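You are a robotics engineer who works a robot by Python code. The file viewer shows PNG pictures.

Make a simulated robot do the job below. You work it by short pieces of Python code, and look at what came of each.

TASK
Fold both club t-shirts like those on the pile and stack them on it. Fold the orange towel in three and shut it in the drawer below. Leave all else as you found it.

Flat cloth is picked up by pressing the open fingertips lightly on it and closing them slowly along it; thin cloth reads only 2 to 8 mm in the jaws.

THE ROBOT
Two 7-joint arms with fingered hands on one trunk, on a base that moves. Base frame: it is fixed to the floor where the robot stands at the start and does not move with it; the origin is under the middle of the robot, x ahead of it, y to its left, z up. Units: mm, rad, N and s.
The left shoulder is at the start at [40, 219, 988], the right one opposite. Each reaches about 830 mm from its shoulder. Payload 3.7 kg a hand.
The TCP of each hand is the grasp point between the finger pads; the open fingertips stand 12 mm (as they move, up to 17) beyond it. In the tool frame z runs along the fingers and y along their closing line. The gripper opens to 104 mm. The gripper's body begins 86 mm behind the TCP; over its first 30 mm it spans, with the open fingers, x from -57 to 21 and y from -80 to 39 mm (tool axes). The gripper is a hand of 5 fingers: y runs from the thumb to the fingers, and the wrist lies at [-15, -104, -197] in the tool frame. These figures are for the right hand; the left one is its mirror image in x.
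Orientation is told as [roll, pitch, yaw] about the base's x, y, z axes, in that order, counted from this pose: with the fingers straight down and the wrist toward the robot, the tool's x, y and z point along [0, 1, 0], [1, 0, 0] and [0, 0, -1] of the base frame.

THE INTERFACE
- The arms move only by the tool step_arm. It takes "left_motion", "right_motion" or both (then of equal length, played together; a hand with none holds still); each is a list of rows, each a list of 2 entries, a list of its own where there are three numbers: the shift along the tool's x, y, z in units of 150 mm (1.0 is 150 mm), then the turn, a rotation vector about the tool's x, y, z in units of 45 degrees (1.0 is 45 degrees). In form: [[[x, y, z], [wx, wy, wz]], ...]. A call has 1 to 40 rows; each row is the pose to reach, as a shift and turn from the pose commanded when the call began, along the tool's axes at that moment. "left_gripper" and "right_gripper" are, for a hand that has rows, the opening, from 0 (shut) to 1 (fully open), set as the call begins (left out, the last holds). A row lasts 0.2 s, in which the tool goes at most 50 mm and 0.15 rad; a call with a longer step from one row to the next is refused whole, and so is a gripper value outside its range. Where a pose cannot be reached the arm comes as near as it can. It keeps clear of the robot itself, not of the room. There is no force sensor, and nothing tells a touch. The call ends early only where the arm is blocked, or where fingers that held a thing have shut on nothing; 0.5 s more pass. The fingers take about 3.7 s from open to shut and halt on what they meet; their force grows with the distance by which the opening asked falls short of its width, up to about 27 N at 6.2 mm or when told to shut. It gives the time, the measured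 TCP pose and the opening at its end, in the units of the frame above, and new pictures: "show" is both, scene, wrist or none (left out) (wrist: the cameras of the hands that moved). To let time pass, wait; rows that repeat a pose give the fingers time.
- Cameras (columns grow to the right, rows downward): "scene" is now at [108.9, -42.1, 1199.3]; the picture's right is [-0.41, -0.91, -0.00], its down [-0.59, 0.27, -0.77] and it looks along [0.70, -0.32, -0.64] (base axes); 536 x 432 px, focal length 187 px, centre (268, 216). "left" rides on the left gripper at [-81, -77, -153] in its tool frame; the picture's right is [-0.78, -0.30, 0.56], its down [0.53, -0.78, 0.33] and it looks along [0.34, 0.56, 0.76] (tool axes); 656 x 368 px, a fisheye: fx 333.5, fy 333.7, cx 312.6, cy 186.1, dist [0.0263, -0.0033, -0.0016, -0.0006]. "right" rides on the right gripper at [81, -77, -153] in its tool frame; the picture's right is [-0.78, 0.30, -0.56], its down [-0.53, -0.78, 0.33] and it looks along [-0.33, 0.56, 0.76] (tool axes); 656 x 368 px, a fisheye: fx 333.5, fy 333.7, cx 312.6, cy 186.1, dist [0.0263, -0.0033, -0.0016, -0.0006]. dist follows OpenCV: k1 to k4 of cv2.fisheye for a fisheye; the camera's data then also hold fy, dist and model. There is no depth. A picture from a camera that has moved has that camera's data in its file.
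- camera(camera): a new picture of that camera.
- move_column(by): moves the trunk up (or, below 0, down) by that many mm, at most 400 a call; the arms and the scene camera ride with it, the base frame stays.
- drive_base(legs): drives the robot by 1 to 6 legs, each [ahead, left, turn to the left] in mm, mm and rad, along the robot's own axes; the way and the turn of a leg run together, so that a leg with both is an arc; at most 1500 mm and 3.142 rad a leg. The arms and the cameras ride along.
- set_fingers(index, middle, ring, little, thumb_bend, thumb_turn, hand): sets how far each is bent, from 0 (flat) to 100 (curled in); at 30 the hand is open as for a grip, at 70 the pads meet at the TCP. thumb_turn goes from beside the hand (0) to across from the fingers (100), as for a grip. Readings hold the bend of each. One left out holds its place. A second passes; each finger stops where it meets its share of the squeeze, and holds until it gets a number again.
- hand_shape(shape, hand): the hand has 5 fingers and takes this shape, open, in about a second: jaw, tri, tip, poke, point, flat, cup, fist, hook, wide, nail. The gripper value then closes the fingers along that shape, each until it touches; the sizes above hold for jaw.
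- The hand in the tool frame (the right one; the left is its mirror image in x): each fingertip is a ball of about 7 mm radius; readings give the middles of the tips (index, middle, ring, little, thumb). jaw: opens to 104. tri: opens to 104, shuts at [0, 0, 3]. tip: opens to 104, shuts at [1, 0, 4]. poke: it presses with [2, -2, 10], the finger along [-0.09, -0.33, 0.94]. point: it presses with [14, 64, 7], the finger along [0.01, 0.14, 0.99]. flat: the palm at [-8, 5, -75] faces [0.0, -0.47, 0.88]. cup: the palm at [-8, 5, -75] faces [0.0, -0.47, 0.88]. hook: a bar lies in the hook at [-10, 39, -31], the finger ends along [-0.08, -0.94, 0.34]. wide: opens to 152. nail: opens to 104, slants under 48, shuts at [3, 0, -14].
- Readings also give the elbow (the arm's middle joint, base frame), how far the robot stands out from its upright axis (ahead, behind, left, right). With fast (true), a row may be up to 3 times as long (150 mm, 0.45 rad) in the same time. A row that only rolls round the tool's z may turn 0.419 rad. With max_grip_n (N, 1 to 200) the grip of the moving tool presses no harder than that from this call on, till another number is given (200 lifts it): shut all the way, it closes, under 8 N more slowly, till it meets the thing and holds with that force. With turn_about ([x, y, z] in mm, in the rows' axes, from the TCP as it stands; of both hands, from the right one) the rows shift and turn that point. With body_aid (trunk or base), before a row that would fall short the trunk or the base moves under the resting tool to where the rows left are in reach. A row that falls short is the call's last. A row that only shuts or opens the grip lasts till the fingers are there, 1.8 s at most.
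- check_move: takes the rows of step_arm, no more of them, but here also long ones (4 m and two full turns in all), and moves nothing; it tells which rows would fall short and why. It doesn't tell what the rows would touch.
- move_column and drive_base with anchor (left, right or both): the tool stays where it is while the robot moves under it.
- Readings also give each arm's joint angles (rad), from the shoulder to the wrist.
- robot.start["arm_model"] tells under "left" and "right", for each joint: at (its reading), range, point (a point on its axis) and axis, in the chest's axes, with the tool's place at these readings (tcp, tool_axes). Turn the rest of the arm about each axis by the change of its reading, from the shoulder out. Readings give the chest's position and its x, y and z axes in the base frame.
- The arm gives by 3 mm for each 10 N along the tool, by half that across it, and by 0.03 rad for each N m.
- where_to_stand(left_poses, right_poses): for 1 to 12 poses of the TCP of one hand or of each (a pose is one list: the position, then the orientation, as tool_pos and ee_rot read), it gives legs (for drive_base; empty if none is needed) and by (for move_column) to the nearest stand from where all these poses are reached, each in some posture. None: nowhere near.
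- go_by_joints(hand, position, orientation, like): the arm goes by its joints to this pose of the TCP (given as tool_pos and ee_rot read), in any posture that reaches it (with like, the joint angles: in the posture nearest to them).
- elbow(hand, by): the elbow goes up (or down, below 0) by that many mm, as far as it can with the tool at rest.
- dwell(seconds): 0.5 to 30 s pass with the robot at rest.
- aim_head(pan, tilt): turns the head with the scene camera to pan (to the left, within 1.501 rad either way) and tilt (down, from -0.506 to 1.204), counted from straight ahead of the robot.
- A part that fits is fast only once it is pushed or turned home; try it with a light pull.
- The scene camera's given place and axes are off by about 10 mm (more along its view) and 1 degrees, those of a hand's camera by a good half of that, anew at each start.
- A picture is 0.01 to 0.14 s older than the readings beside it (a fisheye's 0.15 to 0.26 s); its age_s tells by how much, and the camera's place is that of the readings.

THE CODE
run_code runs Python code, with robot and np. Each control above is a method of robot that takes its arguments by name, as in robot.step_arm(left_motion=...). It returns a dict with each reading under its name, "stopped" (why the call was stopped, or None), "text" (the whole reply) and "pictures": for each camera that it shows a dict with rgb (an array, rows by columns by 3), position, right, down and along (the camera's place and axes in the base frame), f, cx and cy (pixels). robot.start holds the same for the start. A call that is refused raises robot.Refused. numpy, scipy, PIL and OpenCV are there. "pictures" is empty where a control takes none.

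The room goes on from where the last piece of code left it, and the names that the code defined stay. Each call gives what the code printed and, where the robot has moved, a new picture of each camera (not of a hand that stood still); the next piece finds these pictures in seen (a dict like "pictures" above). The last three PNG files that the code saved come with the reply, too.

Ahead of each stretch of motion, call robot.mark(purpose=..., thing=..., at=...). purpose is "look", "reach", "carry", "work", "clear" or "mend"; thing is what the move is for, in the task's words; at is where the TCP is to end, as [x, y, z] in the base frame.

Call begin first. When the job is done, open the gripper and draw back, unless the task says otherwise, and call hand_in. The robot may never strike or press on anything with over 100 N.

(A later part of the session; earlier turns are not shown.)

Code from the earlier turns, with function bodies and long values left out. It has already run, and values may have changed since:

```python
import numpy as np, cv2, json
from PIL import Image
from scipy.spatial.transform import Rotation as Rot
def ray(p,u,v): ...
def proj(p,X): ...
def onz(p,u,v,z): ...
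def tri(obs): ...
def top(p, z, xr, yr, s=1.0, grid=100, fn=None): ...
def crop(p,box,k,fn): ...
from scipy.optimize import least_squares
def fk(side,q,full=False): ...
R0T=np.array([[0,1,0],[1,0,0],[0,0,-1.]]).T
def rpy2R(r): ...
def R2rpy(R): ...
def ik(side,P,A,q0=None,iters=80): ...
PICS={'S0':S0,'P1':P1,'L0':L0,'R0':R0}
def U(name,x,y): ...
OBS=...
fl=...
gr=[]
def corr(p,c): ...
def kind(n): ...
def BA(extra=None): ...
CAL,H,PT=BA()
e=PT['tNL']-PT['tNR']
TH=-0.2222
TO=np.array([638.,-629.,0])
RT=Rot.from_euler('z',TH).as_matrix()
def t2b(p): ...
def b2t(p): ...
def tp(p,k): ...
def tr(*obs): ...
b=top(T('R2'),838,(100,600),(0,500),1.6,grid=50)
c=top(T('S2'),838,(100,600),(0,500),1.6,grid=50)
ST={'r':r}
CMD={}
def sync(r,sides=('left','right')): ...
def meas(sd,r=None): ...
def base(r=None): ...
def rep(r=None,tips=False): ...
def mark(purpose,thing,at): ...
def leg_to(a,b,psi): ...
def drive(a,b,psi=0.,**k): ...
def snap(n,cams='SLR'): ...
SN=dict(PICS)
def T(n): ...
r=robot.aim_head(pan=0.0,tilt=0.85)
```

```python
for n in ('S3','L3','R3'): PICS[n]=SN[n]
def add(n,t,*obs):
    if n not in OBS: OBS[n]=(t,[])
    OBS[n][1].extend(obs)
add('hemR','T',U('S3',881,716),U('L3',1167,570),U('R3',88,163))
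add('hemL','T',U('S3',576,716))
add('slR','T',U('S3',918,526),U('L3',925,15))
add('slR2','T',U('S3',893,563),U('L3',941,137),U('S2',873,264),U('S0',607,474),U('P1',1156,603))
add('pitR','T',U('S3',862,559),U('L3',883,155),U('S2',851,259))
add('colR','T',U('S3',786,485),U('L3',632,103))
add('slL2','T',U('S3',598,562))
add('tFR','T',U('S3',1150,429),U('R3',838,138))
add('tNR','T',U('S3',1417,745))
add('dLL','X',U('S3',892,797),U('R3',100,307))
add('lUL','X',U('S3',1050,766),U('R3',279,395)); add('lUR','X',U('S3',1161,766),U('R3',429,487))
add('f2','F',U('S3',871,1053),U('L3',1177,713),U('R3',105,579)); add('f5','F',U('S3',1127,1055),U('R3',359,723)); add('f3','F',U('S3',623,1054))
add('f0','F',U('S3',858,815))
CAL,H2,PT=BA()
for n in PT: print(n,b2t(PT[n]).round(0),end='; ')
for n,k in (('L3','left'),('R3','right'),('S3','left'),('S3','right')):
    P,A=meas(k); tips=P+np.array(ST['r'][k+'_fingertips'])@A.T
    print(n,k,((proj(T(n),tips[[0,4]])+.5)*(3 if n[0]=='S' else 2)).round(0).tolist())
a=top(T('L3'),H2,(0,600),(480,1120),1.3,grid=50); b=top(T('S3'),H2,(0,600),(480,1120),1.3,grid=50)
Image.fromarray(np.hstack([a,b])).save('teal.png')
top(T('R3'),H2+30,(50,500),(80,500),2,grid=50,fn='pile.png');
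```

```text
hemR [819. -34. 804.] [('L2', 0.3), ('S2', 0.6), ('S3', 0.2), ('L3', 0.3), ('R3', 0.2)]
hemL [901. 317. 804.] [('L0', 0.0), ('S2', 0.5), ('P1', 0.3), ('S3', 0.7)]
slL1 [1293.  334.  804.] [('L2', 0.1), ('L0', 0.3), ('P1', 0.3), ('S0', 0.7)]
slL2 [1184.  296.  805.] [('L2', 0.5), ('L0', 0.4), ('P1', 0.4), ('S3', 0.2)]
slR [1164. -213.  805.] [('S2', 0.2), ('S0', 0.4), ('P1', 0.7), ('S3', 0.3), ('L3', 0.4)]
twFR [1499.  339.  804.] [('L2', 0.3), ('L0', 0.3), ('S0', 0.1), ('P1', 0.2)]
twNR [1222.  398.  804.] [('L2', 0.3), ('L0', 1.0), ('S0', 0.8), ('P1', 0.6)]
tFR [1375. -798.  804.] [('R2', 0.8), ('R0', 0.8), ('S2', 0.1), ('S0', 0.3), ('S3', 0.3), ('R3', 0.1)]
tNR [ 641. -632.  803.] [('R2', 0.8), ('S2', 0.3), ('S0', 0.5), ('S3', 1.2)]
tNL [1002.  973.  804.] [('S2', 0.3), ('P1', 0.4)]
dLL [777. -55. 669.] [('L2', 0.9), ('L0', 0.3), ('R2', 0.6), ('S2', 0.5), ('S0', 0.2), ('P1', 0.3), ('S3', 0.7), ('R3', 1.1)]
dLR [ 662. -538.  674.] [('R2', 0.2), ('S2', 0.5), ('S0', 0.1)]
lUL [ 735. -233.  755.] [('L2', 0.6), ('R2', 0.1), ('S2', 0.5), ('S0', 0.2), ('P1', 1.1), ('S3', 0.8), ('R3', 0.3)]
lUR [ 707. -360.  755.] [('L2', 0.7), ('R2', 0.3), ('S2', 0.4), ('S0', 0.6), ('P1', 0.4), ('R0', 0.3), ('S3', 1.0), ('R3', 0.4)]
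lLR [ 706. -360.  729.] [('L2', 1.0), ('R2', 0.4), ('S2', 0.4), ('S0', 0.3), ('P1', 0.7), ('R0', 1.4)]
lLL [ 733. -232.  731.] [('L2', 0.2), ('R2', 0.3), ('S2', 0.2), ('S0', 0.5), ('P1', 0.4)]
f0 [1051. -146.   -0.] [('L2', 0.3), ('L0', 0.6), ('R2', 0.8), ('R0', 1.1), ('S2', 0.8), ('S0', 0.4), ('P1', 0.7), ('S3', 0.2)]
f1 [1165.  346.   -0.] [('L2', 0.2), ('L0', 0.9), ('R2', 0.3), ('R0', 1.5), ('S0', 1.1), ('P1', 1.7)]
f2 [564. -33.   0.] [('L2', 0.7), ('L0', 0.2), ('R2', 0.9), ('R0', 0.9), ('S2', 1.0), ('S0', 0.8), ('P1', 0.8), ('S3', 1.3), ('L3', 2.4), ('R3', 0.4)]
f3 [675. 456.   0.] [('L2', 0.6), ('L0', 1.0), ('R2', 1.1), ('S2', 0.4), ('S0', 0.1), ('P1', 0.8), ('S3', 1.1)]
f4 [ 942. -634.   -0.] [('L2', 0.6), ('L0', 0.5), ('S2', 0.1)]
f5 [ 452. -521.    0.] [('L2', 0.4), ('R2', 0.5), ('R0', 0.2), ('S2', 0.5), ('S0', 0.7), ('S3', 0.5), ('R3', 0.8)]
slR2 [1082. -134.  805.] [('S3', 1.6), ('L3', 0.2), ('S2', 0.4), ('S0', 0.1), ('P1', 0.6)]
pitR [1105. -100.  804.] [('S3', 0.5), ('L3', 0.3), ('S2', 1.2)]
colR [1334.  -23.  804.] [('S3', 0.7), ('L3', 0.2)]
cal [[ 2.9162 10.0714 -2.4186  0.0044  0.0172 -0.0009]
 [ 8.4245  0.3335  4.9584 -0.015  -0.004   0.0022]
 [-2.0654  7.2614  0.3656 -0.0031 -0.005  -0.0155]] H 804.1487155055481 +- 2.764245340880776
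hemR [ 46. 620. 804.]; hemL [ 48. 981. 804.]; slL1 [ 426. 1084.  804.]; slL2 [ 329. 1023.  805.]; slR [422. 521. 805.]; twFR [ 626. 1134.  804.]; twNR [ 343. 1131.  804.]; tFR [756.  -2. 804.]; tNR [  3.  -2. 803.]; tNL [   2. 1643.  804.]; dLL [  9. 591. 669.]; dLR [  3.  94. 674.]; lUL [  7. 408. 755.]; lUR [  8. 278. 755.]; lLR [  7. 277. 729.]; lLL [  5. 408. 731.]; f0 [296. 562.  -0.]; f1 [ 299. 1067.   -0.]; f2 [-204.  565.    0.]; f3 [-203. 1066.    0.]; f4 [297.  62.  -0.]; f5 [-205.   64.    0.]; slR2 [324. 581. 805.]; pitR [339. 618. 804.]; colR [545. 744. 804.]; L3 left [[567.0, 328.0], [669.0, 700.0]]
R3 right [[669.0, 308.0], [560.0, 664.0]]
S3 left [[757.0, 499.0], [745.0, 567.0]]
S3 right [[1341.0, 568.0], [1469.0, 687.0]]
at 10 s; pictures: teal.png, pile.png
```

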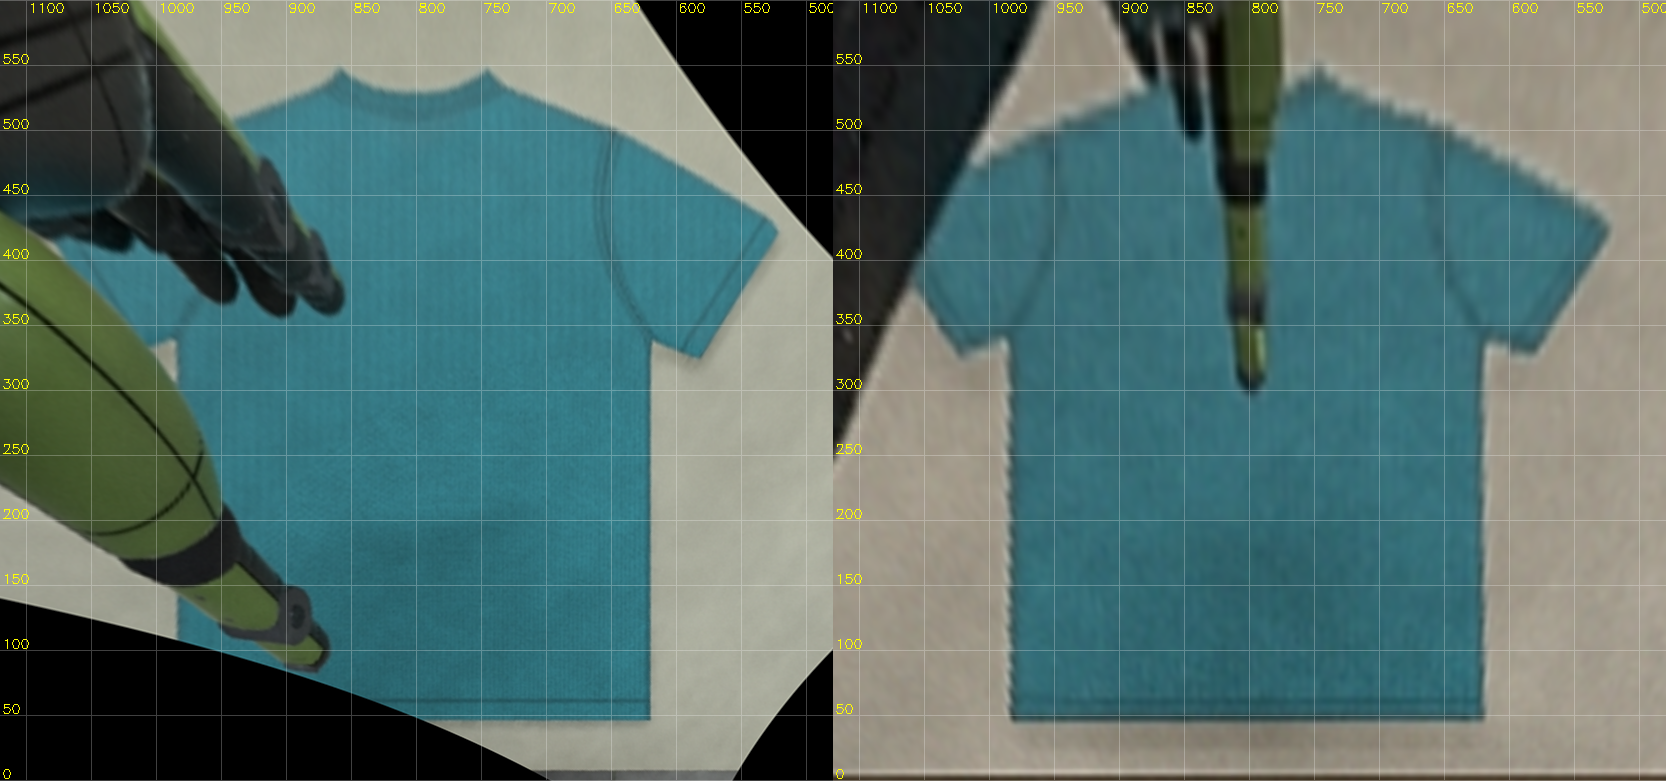

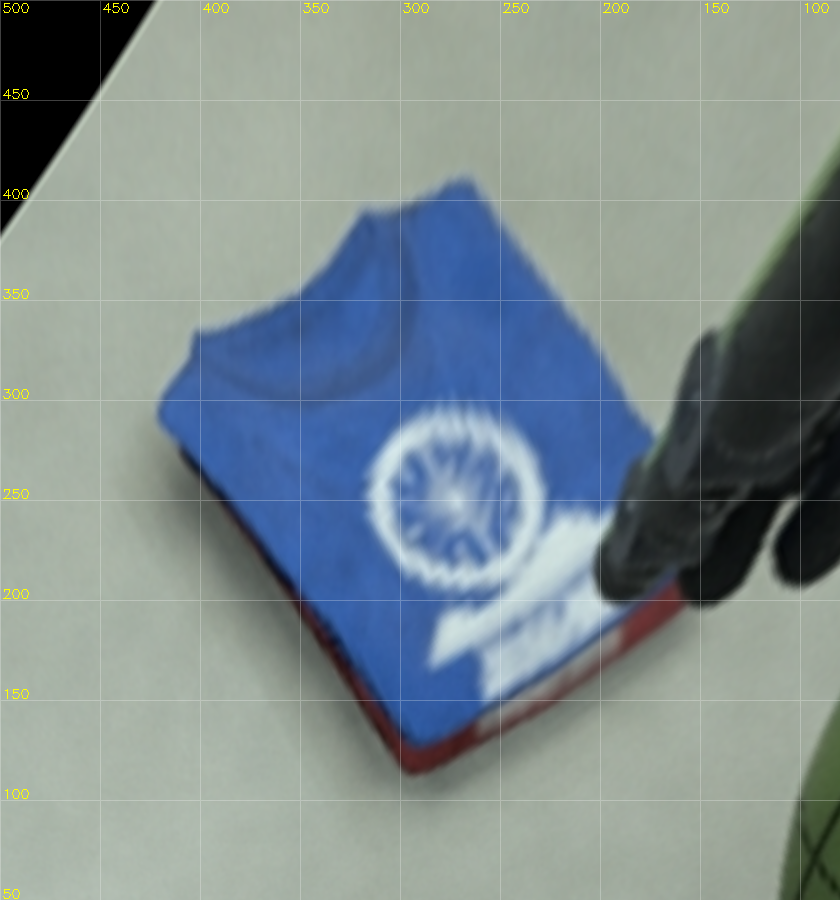

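```python
from scipy.interpolate import PchipInterpolator
from scipy.spatial.transform import Slerp
H=804.
def O(yaw,tx=0,ty=0): return Rot.from_euler('zxy',[yaw,tx,ty],degrees=True).as_matrix()@R0T
def K(a,b,z,yaw,tx=0,ty=0): return (np.array([a,b,z],float),O(yaw,tx,ty))
def plan(keys,v=40,w=0.13,n=None,start=None,ease=True):
    start=start or CMD
    ks={sd:[start[sd]]+list(k) for sd,k in keys.items()}
    m=len(next(iter(ks.values()))); assert all(len(k)==m for k in ks.values())
    seg=np.array([max(max(np.linalg.norm(k[i+1][0]-k[i][0])/v,Rot.from_matrix(k[i][1].T@k[i+1][1]).magnitude()/w,1e-3) for k in ks.values()) for i in range(m-1)])
    S=np.r_[0,np.cumsum(seg)]; sd_=np.linspace(0,S[-1],600); f={}
    c=np.zeros(599)
    for sd,k in ks.items():
        fp=PchipInterpolator(S,np.array([x[0] for x in k])); fr=Slerp(S,Rot.from_matrix(np.array([x[1] for x in k]))); f[sd]=(fp,fr)
        rr=fr(sd_)
        c=np.maximum(c,np.maximum(np.linalg.norm(np.diff(fp(sd_),axis=0),axis=1)/v,(rr[:-1].inv()*rr[1:]).magnitude()/w))
    C=np.r_[0,np.cumsum(c+1e-9)]
    N=n or int(np.ceil(C[-1]))+(2 if ease and C[-1]>1 else 0); N=max(N,1)
    sp=np.ones(N)
    if ease and N>=4: sp[0]=sp[-1]=.35; sp[1]=sp[-2]=.75
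    elif ease and N==3: sp[0]=sp[-1]=.6
    u=np.cumsum(sp)/sp.sum(); ss=np.clip(np.interp(u*C[-1],C,sd_),0,S[-1])
    return {sd:[(f[sd][0](x),f[sd][1](x).as_matrix()) for x in ss] for sd in ks}
def torows(sd,path):
    P0,A0=CMD[sd]
    return [[(A0.T@(P-P0)/150).tolist(),(Rot.from_matrix(A0.T@A).as_rotvec()/(np.pi/4)).tolist()] for P,A in path]
def chk(paths):
    N=len(next(iter(paths.values()))); idx=np.unique(np.linspace(0,N-1,min(N,40)).round().astype(int))
    r=robot.check_move(**{sd+'_motion':torows(sd,[p[i] for i in idx]) for sd,p in paths.items()})
    return r
def play(paths,gl=None,gr=None,**kw):
    N=len(next(iter(paths.values())))
    for i in range(0,N,40):
        a={sd+'_motion':torows(sd,p[i:i+40]) for sd,p in paths.items()}
        if i==0:
            if gl is not None: a['left_gripper']=gl
            if gr is not None: a['right_gripper']=gr
        r=robot.step_arm(**a,**kw); ST['r']=r
        for sd,p in paths.items(): CMD[sd]=p[i:i+40][-1]
        if r['stopped']:
            rep(r); print(r['text'][:700]); sync(r,list(paths)); raise RuntimeError('stopped: '+str(r['stopped']))
    return r
def kk(L,R): return {sd:k for sd,k in (('left',L),('right',R)) if k is not None}
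def go(L=None,R=None,gl=None,gr=None,v=40,w=0.13,n=None,tips=False,quiet=False,**kw):
    r=play(plan(kk(L,R),v,w,n),gl,gr,**kw)
    if not quiet: rep(r,tips)
    return r
def test(L=None,R=None,v=40,w=0.13):
    r=chk(plan(kk(L,R),v,w)); print(r['text']); return r
mark('reach','teal club t-shirt',[390,835,1007])
drive(-185,790)
Lk=[K(75,640,900,-70),K(75,640,820,-70),K(75,700,890,-70),K(75,780,830,-70)]
Rk=[K(410,550,900,40),K(410,550,820,40),K(410,700,970,40),K(410,865,830,40)]
r=test(Lk,Rk); print(r.keys())
```

```text
t 12.4 stopped None base [-191.494  788.587    0.   ] chest z 1167.3
  left [ 390.7  832.2 1007.5] [ 0.1  0.3 -0.4] err [0. 0. 0.] w 103.7 q [ 1.23  0.26 -0.96  1.55  0.62 -1.7   0.91] elb [ 147. 1074. 1076.]
  right [ 185.5  354.5 1082.2] [ 0.2  0.  -0.4] err [0. 0. 0.] w 103.7 q [ 0.62  2.   -0.48  2.09  1.75 -0.94  0.36] elb [-208.  278. 1279.]
every row is in reach
left fingertips at the last pose, as now bent (base frame): [[883.0, 58.0, 828.0], [900.0, 59.0, 827.0], [917.0, 60.0, 831.0], [931.0, 65.0, 850.0], [874.0, 175.0, 829.0]]
right fingertips at the last pose, as now bent (base frame): [[1276.0, 157.0, 829.0], [1285.0, 142.0, 828.0], [1292.0, 127.0, 832.0], [1297.0, 113.0, 851.0], [1175.0, 98.0, 830.0]]
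dict_keys(['stopped', 'text', 'every row is in reach', 'left fingertips at the last pose, as now bent (base frame)', 'right fingertips at the last pose, as now bent (base frame)', 'pictures'])
at 12 s; pictures: scene, right, left
```

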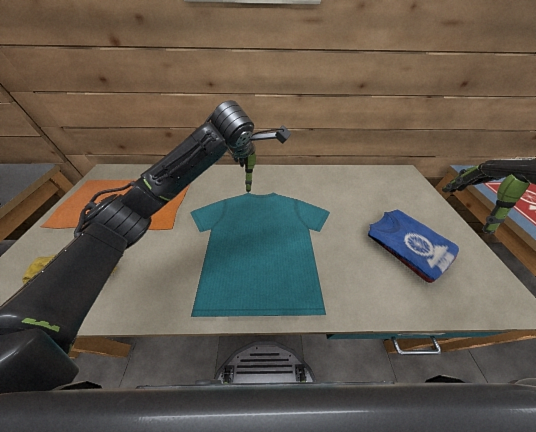

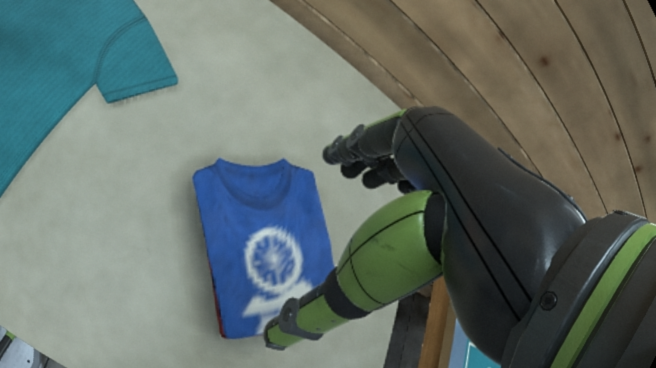

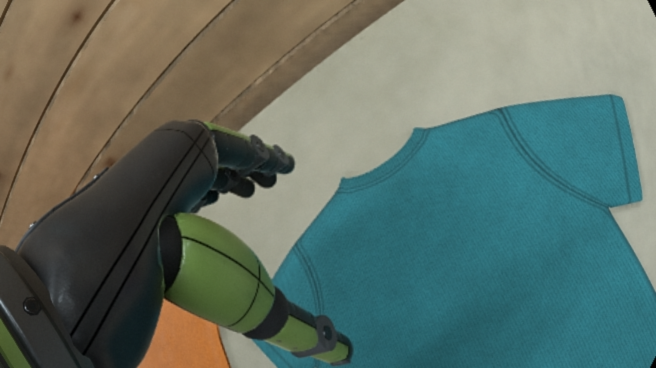

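```python
snap(4)
mark('reach','teal club t-shirt',[68,636,832])
go(L=[K(150,700,920,-60),K(68,636,860,-85),K(68,636,832,-85)],R=[K(370,510,940,40),K(421,555,860,55),K(421,555,832,55)],gl=0.36,gr=0.40,tips=True)
```

```text
t 16.9 stopped None base [-191.396  788.609    0.   ] chest z 1167.9
  left [ 66.2 636.7 833.3] [  0.1   0.1 -84.7] err [-1.8  0.7  1.3] w 36.9 q [ 0.84  0.12 -1.43  1.98  0.76 -1.23  0.22] elb [  90. 1027.  960.]
     tips [[-5.9, 26.1, 4.7], [11.3, 25.3, 4.1], [26.9, 26.4, -0.3], [42.7, 28.7, -12.0], [0.4, -27.6, 3.2]] [56.0, 56.0, 56.0, 55.0, 56.0, 100.0]
  right [419.2 555.9 834. ] [ 0.2  0.  55. ] err [-1.8  0.9  2. ] w 40.3 q [ 0.92  0.54 -0.67  1.05  1.29 -1.22 -0.81] elb [  80.  417. 1013.]
     tips [[6.1, 27.1, 4.1], [-10.3, 27.7, 4.6], [-27.7, 27.9, -0.1], [-42.8, 31.1, -12.3], [0.4, -29.2, 3.0]] [54.0, 54.0, 54.0, 54.0, 54.0, 100.0]
at 17 s; pictures: scene, right, left
```

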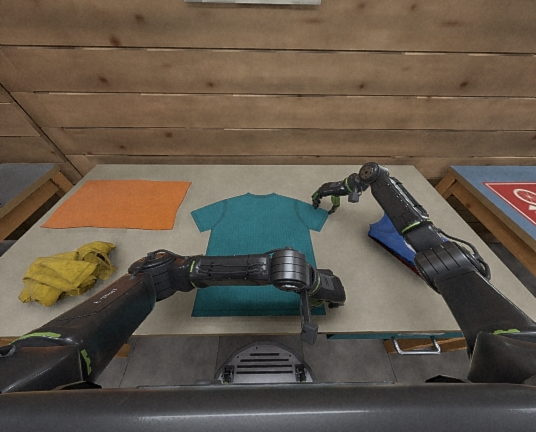

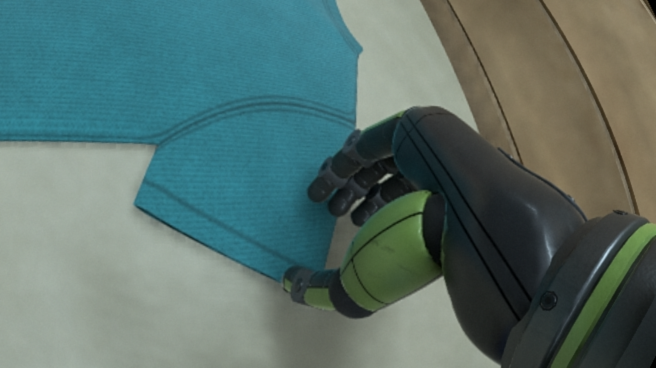

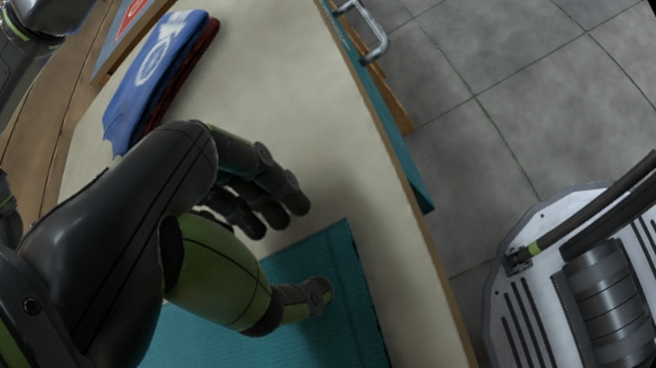

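```python
snap(5)
print(tri([(T('L5'),347,217),(T('S4'),325.5,314.5),(T('R3'),43.75,81.25),(T('L3'),583.2,284.7)]))
print(tri([(T('R5'),134.5,204),(T('L3'),470.2,68.2),(T('R4'),107,102),(T('L4'),641,200)]))
for z in (800,804): print(onz(T('L5'),347,217,z),onz(T('R5'),134.5,204,z))
mark('reach','teal club t-shirt',[68,636,813])
for z in (817,814):
    go(L=[K(68,636,z,-85)],R=[K(423,557,z,55)],v=8,tips=True)
```

```text
(array([ 46.1, 620.1, 804.1]), [0.5, 0.5, 0.1, 0.3])
(array([325.6, 583.5, 804.4]), [1.3, 2.7, 1.0, 1.9])
[ 48.05640565 618.5729487  800.        ] [325.08028506 585.66373779 800.        ]
[ 46.38780232 620.49440068 804.        ] [324.67247112 584.52146212 804.        ]
t 18.1 stopped None base [-191.494  788.587    0.   ] chest z 1167.9
  left [ 66.1 636.8 818.3] [  0.2   0.1 -84.8] err [-1.9  0.8  1.3] w 36.9 q [ 0.82  0.13 -1.44  1.95  0.74 -1.2   0.21] elb [  84. 1030.  955.]
     tips [[-5.9, 26.1, 4.7], [11.3, 25.3, 4.1], [26.9, 26.4, -0.3], [42.7, 28.7, -12.0], [0.4, -27.6, 3.2]] [56.0, 56.0, 56.0, 55.0, 56.0, 100.0]
  right [421.5 557.6 819.4] [ 0.2  0.  55. ] err [-1.5  0.6  2.4] w 40.3 q [ 0.91  0.52 -0.67  1.01  1.29 -1.2  -0.84] elb [  82.  423. 1009.]
     tips [[6.1, 27.1, 4.1], [-11.1, 26.8, 4.3], [-27.7, 27.9, -0.1], [-42.8, 31.1, -12.3], [0.4, -29.2, 3.0]] [54.0, 54.0, 54.0, 54.0, 54.0, 100.0]
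t 18.8 stopped None base [-191.494  788.587    0.   ] chest z 1167.9
  left [ 66.4 637.1 815.4] [  0.1   0.1 -84.8] err [-1.6  1.1  1.4] w 36.9 q [ 0.82  0.13 -1.45  1.95  0.73 -1.19  0.2 ] elb [  84. 1030.  954.]
     tips [[-5.9, 26.1, 4.7], [11.3, 25.3, 4.1], [26.9, 26.4, -0.3], [42.7, 28.7, -12.0], [0.4, -27.6, 3.2]] [56.0, 56.0, 56.0, 55.0, 56.0, 100.0]
  right [421.5 557.9 818.7] [ 0.1 -0.1 55. ] err [-1.5  0.9  4.7] w 41.1 q [ 0.91  0.52 -0.67  1.01  1.29 -1.19 -0.84] elb [  82.  423. 1008.]
     tips [[6.1, 27.1, 4.1], [-11.5, 27.9, 4.3], [-27.7, 27.9, -0.1], [-42.8, 31.1, -12.3], [0.4, -29.2, 3.0]] [54.0, 54.0, 54.0, 54.0, 54.0, 100.0]
at 19 s; pictures: scene, right, left
```

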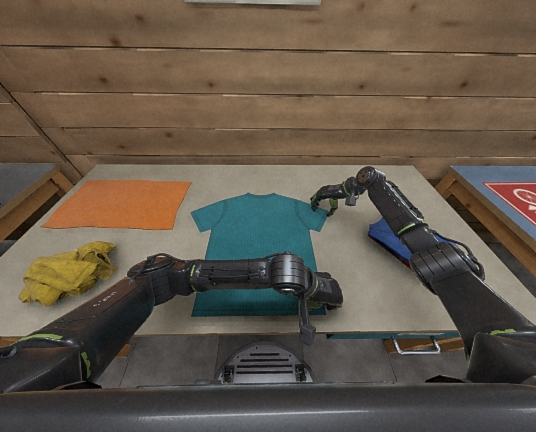

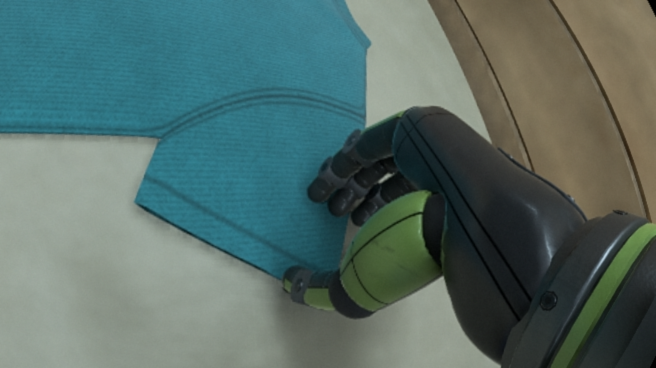

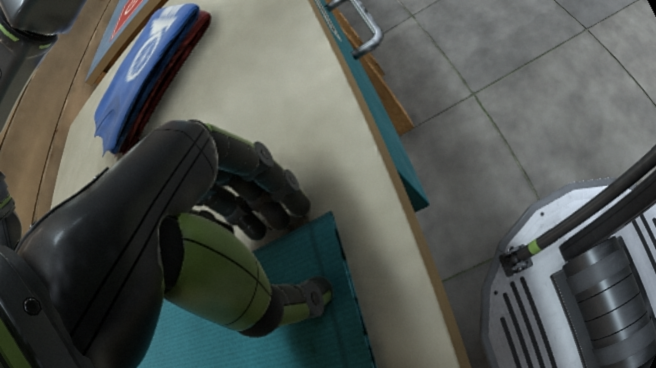

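```python
go(L=[K(68,637,810,-85)],R=[K(423,557,813,55)],v=8,tips=True)
```

```text
t 19.2 stopped None base [-191.396  788.609    0.   ] chest z 1167.9
  left [ 66.4 636.8 814.1] [  0.2   0.  -84.8] err [-1.6 -0.2  4.1] w 37.2 q [ 0.82  0.13 -1.45  1.94  0.73 -1.18  0.2 ] elb [  83. 1031.  953.]
     tips [[-5.9, 26.1, 4.7], [11.3, 25.3, 4.1], [26.9, 26.4, -0.3], [42.7, 28.7, -12.0], [0.4, -27.6, 3.2]] [56.0, 56.0, 56.0, 55.0, 56.0, 100.0]
  right [421.7 557.9 818.5] [ 0.1 -0.1 55. ] err [-1.3  0.9  5.5] w 42.1 q [ 0.91  0.52 -0.67  1.    1.29 -1.19 -0.84] elb [  82.  423. 1008.]
     tips [[6.1, 27.1, 4.1], [-12.1, 27.9, 3.3], [-27.7, 27.9, -0.1], [-42.8, 31.1, -12.3], [0.4, -29.2, 3.0]] [54.0, 54.0, 54.0, 54.0, 54.0, 100.0]
at 19 s; pictures: scene
```

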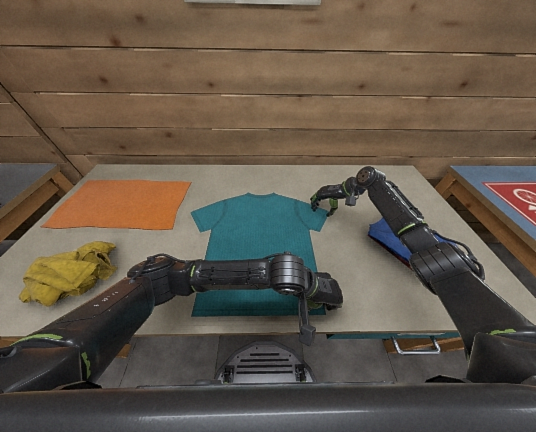

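```python
mark('work','teal club t-shirt',[68,650,810])
go(L=[K(68,650,810,-85)],R=[K(431,568,813.5,55)],n=8,gl=0,gr=0,tips=True)
snap(6)
def hz(n,fn):
    a=Image.fromarray(SN['L'+str(n)]['rgb']).crop((200,140,420,368)).resize((770,798),Image.LANCZOS)
    b=Image.fromarray(SN['R'+str(n)]['rgb']).crop((210,120,430,348)).resize((770,798),Image.LANCZOS)
    Image.fromarray(np.hstack([a,b])).save(fn)
hz(6,'hz.png')
```

```text
t 23.3 stopped None base [-191.396  788.609    0.   ] chest z 1167.9
  left [ 66.6 649.4 814. ] [  0.2  -0.2 -84.7] err [-1.4 -0.6  4. ] w 0.0 q [ 0.81  0.18 -1.44  1.98  0.74 -1.18  0.19] elb [  82. 1044.  953.]
     tips [[-7.1, 1.4, 4.2], [10.9, -1.3, 3.8], [27.9, 0.8, 1.0], [41.6, 2.4, -12.4], [-1.2, -12.0, 2.3]] [71.0, 72.0, 72.0, 72.0, 65.0, 100.0]
  right [429.2 568.5 819.6] [ 0.1 -0.1 55. ] err [-1.8  0.5  6.1] w 0.0 q [ 0.94  0.48 -0.68  0.96  1.28 -1.19 -0.84] elb [  90.  433. 1011.]
     tips [[7.3, 3.9, 4.6], [-11.7, 4.4, 4.7], [-27.0, -1.0, 1.4], [-43.2, 2.1, -11.5], [-1.0, -9.0, 3.8]] [69.0, 71.0, 72.0, 72.0, 70.0, 100.0]
at 23 s; pictures: scene, right, left, hz.png
```

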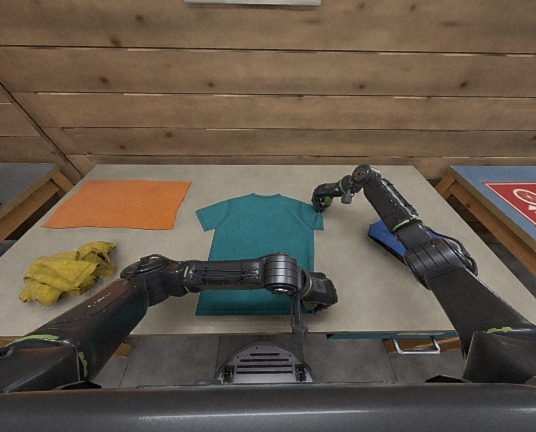

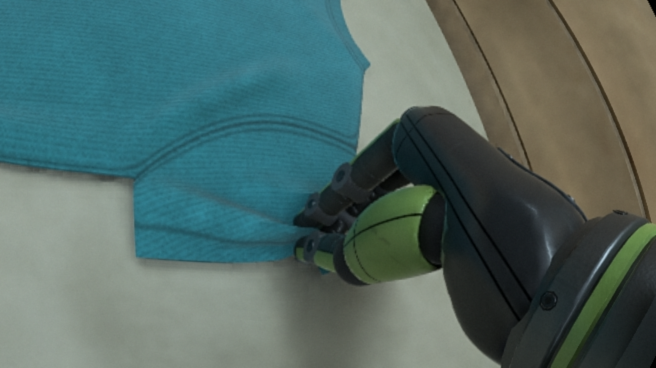

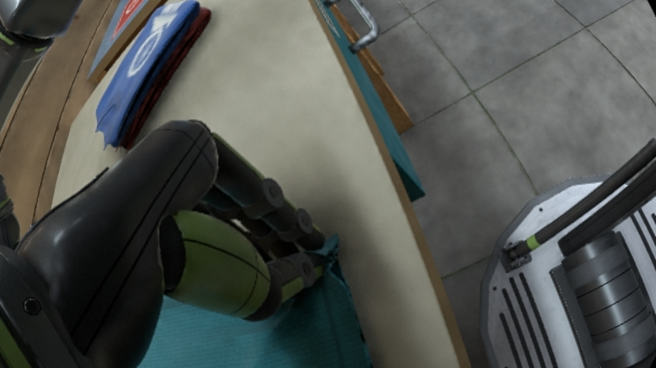

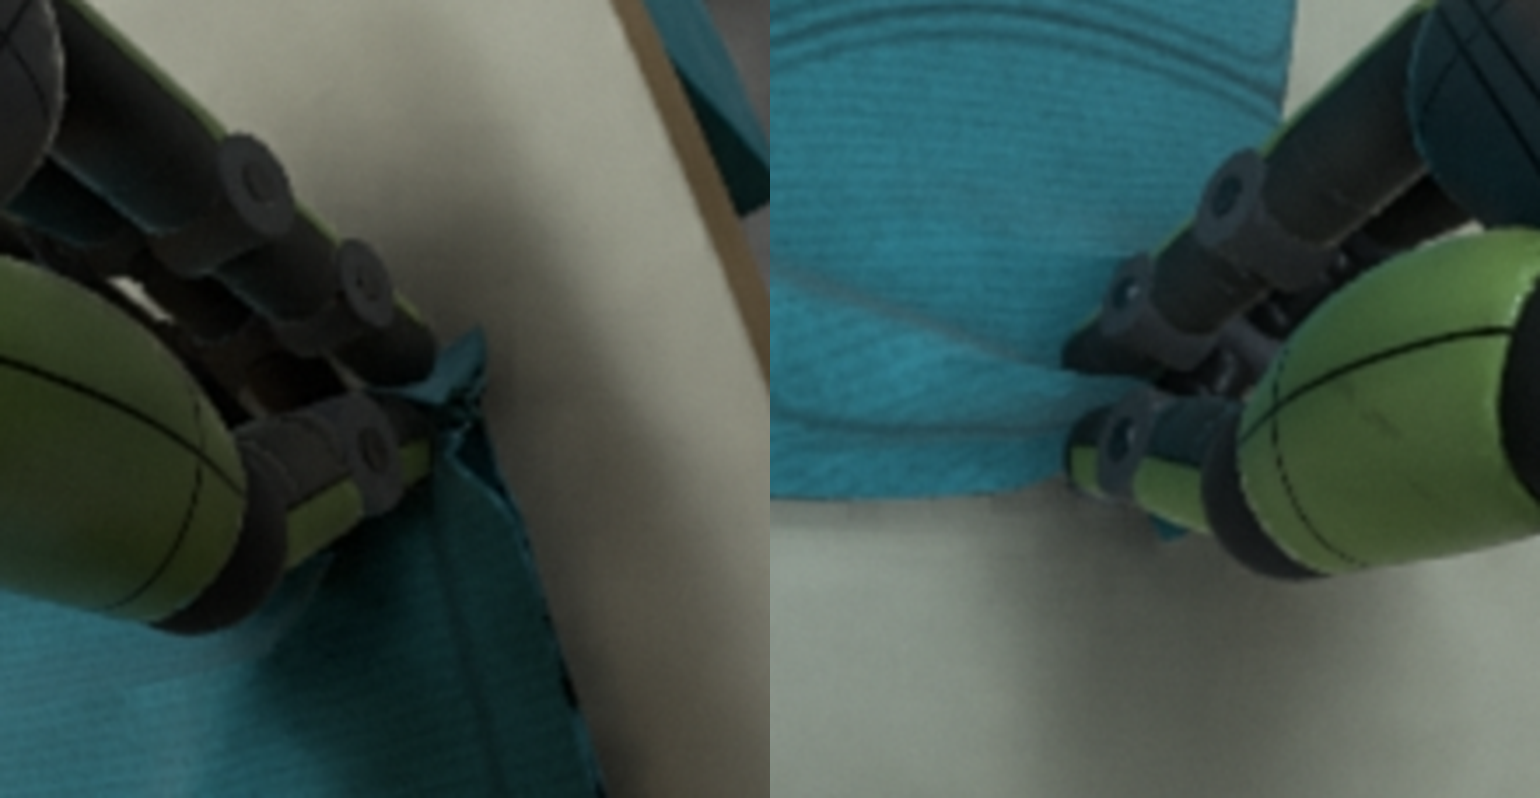

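```python
a=top(T('S4'),H,(0,600),(480,1120),1.3,grid=50); b=top(T('S6'),H,(0,600),(480,1120),1.3,grid=50)
Image.fromarray(np.hstack([a,b])).save('teal.png')
```

```text
at 23 s; pictures: teal.png
```

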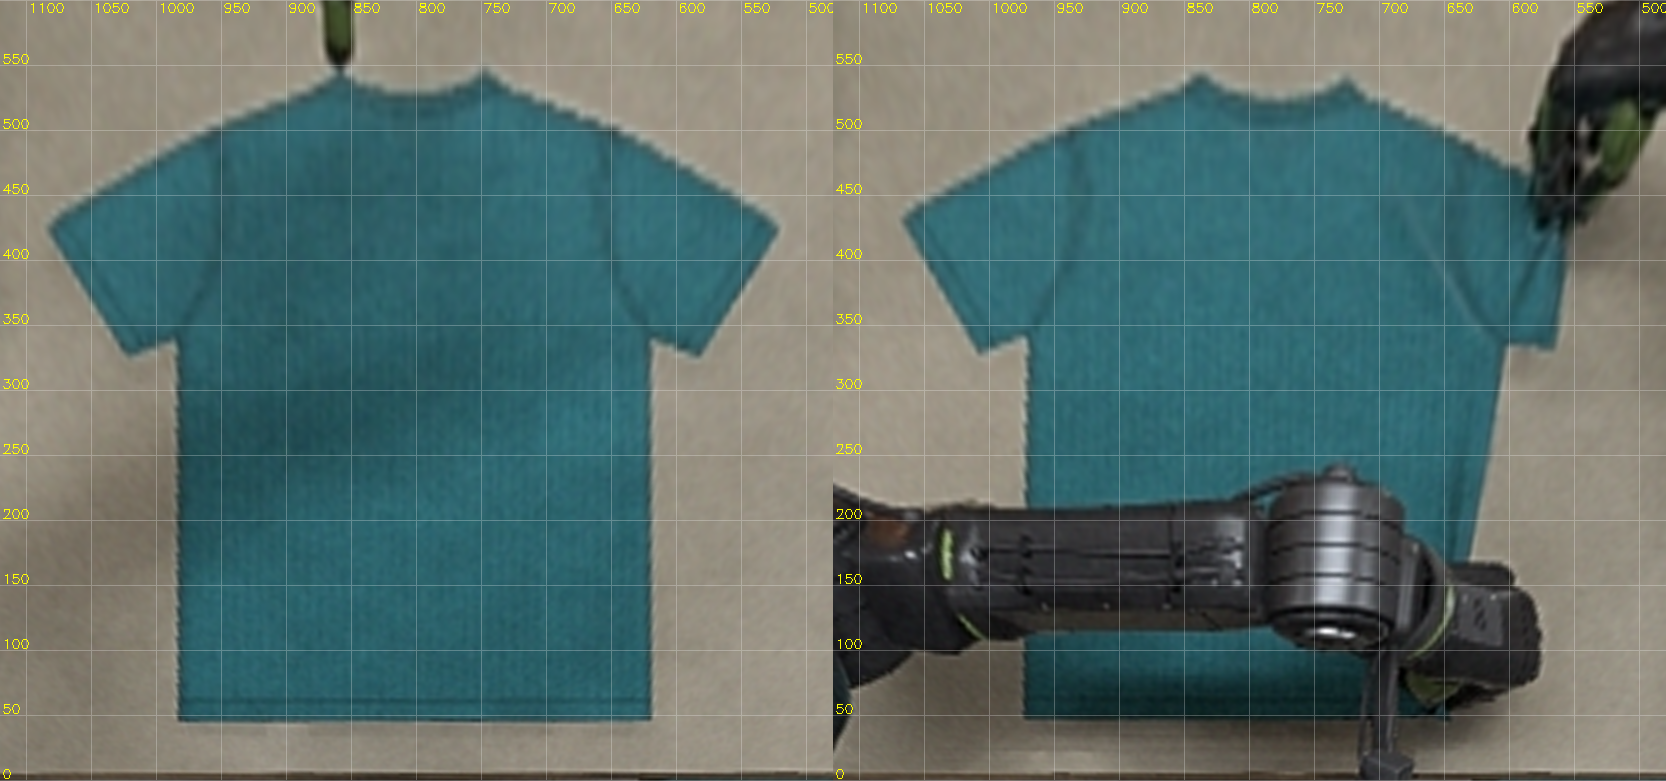

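```python
Lk=[K(68,660,832,-85),K(68,698,848,-85,-12),K(68,732,838,-85,-25),K(68,744,828,-85,-30)]
Rk=[K(431,590,860,55),K(430,690,912,50,-5),K(430,785,868,45,-12),K(430,820,830,45,-15)]
r=test(Lk,Rk)
if 'every row' in r['text']:
    mark('work','teal club t-shirt',[430,820,830])
    go(Lk,Rk,v=25,tips=True)
    snap(7); hz(7,'hz.png')
    top(T('S7'),H,(0,600),(480,1120),1.3,grid=50,fn='teal.png')
```

```text
every row is in reach
left fingertips at the last pose, as now bent (base frame): [[859.0, 81.0, 826.0], [877.0, 80.0, 824.0], [893.0, 78.0, 827.0], [909.0, 81.0, 838.0], [867.0, 92.0, 821.0]]
right fingertips at the last pose, as now bent (base frame): [[1236.0, 84.0, 825.0], [1246.0, 69.0, 829.0], [1250.0, 54.0, 836.0], [1262.0, 46.0, 851.0], [1229.0, 71.0, 830.0]]
t 27.7 stopped None base [-191.396  788.609    0.   ] chest z 1167.8
  left [ 66.3 744.9 828.4] [ -2.7 -29.8 -84.3] err [-1.7  0.9  0.4] w 0.0 q [ 0.67  0.78 -1.44  2.17  1.1  -0.36 -0.33] elb [   2. 1217.  982.]
     tips [[-7.1, 1.4, 4.2], [10.4, -1.8, 3.9], [27.9, 0.8, 1.0], [41.6, 2.4, -12.4], [-1.2, -12.0, 2.3]] [71.0, 72.0, 72.0, 72.0, 66.0, 100.0]
  right [428.7 820.9 831.7] [-11.   10.4  44. ] err [-1.3  0.9  1.7] w 0.0 q [ 1.14 -0.03 -1.1   0.86  0.77 -1.15 -0.04] elb [ 141.  597. 1044.]
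     tips [[7.3, 3.9, 4.6], [-11.7, 4.4, 4.7], [-27.0, -1.0, 1.4], [-43.2, 2.1, -11.5], [-1.1, -7.6, 3.3]] [69.0, 71.0, 72.0, 72.0, 70.0, 100.0]
at 28 s; pictures: scene, right, left, hz.png, teal.png
```

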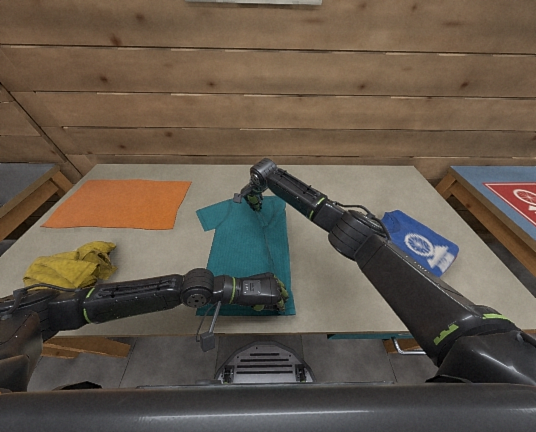

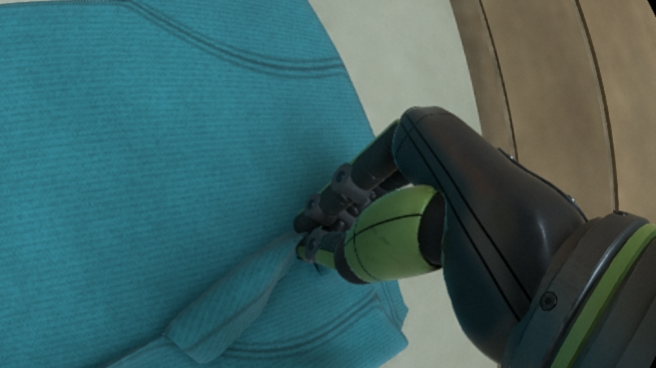

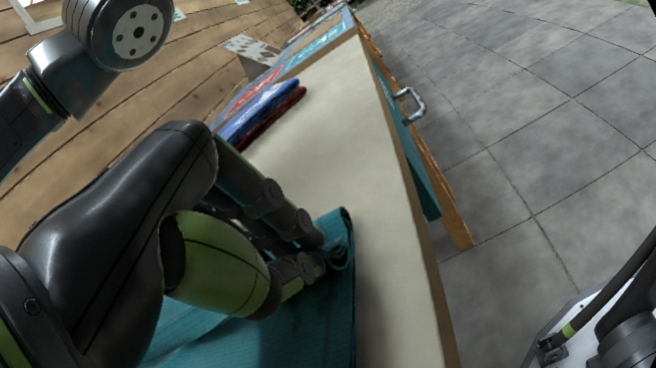

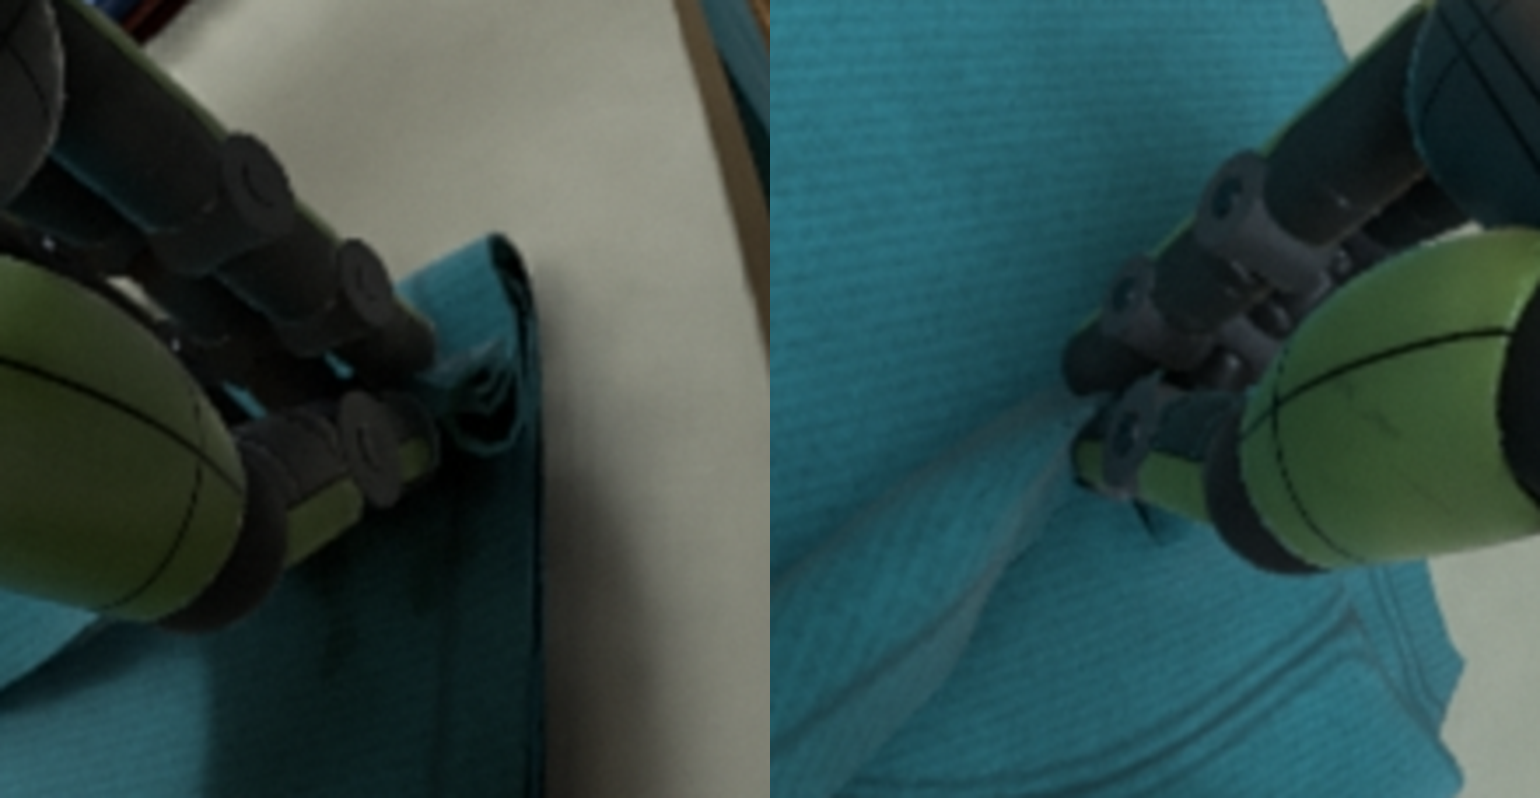

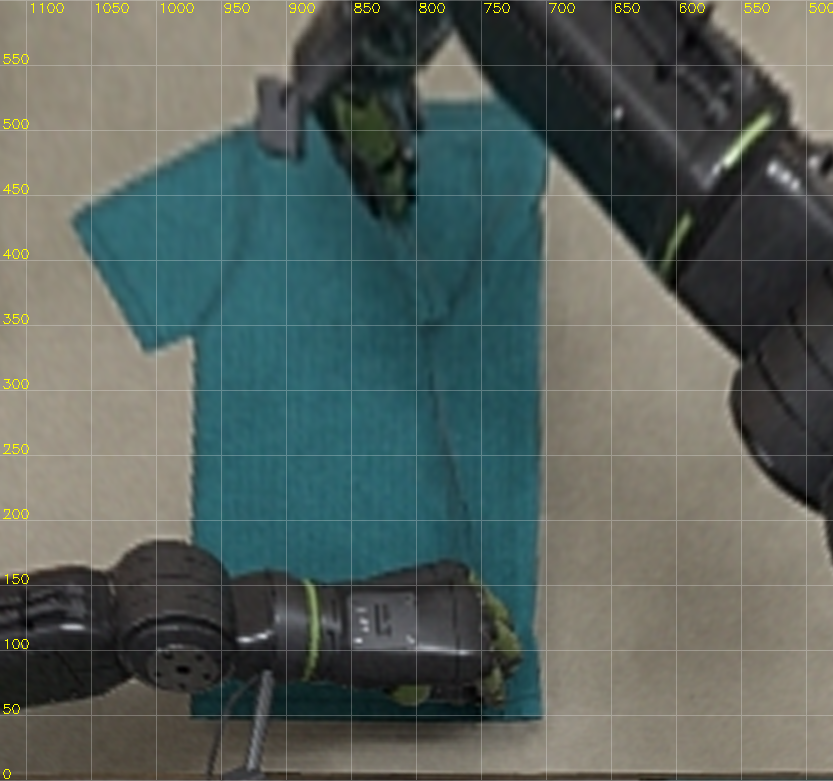

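```python
mark('clear','teal club t-shirt',[300,800,930])
go(L=[K(68,762,832,-85,-30)],R=[K(430,832,836,45,-15)],gl=0.36,gr=0.38,n=6,quiet=True)
go(L=[K(70,810,865,-80,-20),K(250,1000,930,-60)],R=[K(415,840,885,48,-8),K(300,800,940,70)],tips=True)
snap(8)
top(T('S8'),H,(0,600),(480,1120),1.3,grid=50,fn='teal.png');
```

```text
t 31.9 stopped None base [-191.494  788.587    0.   ] chest z 1168.3
  left [ 247.8 1000.7  931.1] [ -0.2  -0.4 -60. ] err [-2.2  0.7  1.1] w 37.7 q [ 1.11  1.15 -1.15  1.98  1.59 -1.01 -0.31] elb [ -15. 1291. 1112.]
     tips [[-6.1, 25.7, 5.0], [11.9, 25.5, 3.5], [27.9, 26.3, 0.2], [41.5, 28.6, -12.6], [0.0, -27.4, 3.3]] [56.0, 55.0, 56.0, 56.0, 56.0, 100.0]
  right [297.8 801.3 941.6] [-0.2  0.  69.9] err [-2.2  1.3  1.6] w 40.3 q [ 1.17  0.42 -1.11  1.66  1.29 -1.23 -0.13] elb [ 126.  456. 1061.]
     tips [[6.4, 26.9, 3.7], [-11.3, 26.6, 4.2], [-27.5, 27.4, 0.1], [-42.5, 29.0, -11.7], [0.9, -28.2, 3.8]] [55.0, 55.0, 55.0, 55.0, 54.0, 100.0]
at 32 s; pictures: scene, right, left, teal.png
```

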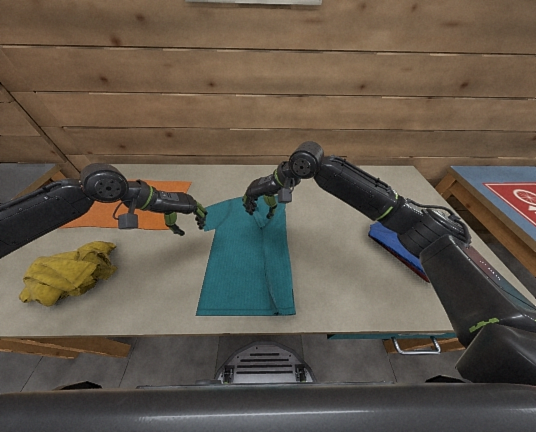

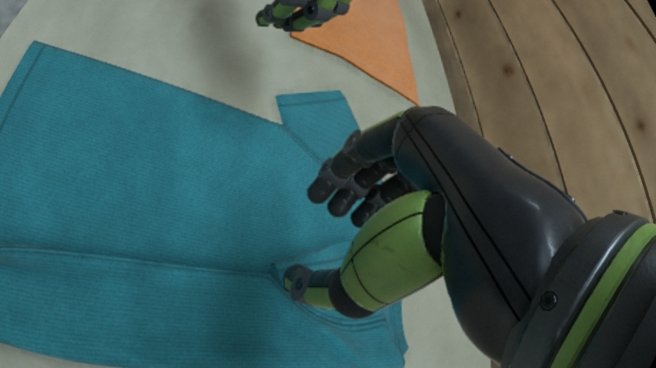

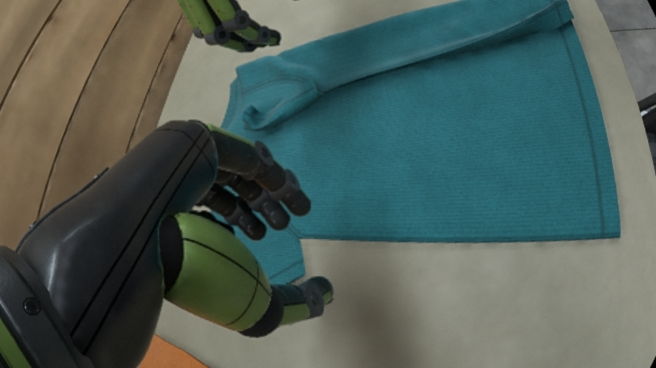

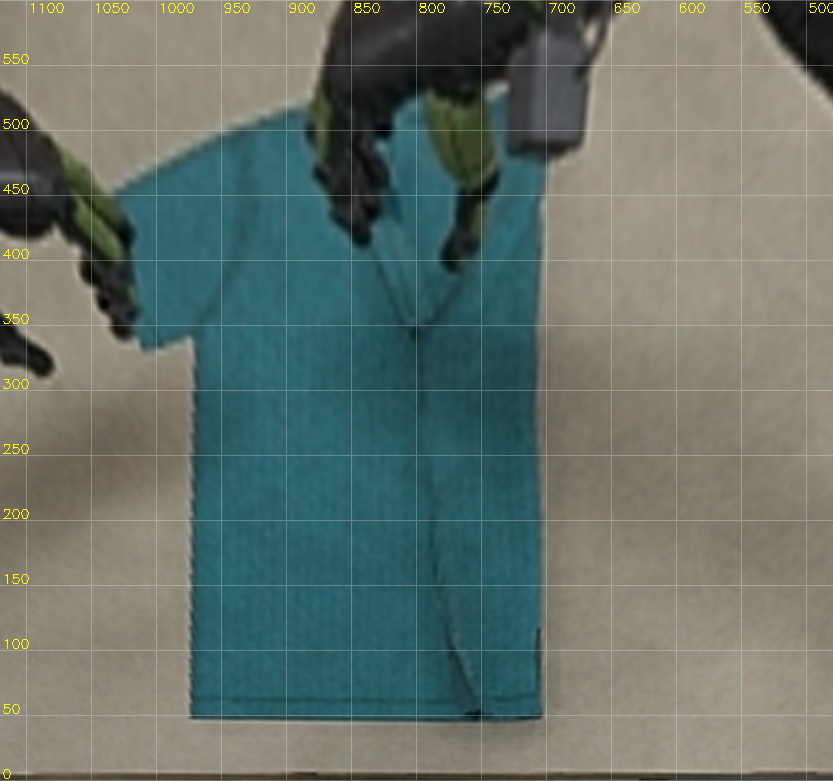

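```python
crop(SN['L8'],(215,30,395,150),7,'z1.png'); crop(SN['L8'],(440,0,620,80),7,'z2.png')
top(T('L8'),H+8,(0,600),(650,1000),1.8,grid=50,fn='teal.png');
```

```text
at 32 s; pictures: z1.png, z2.png, teal.png
```

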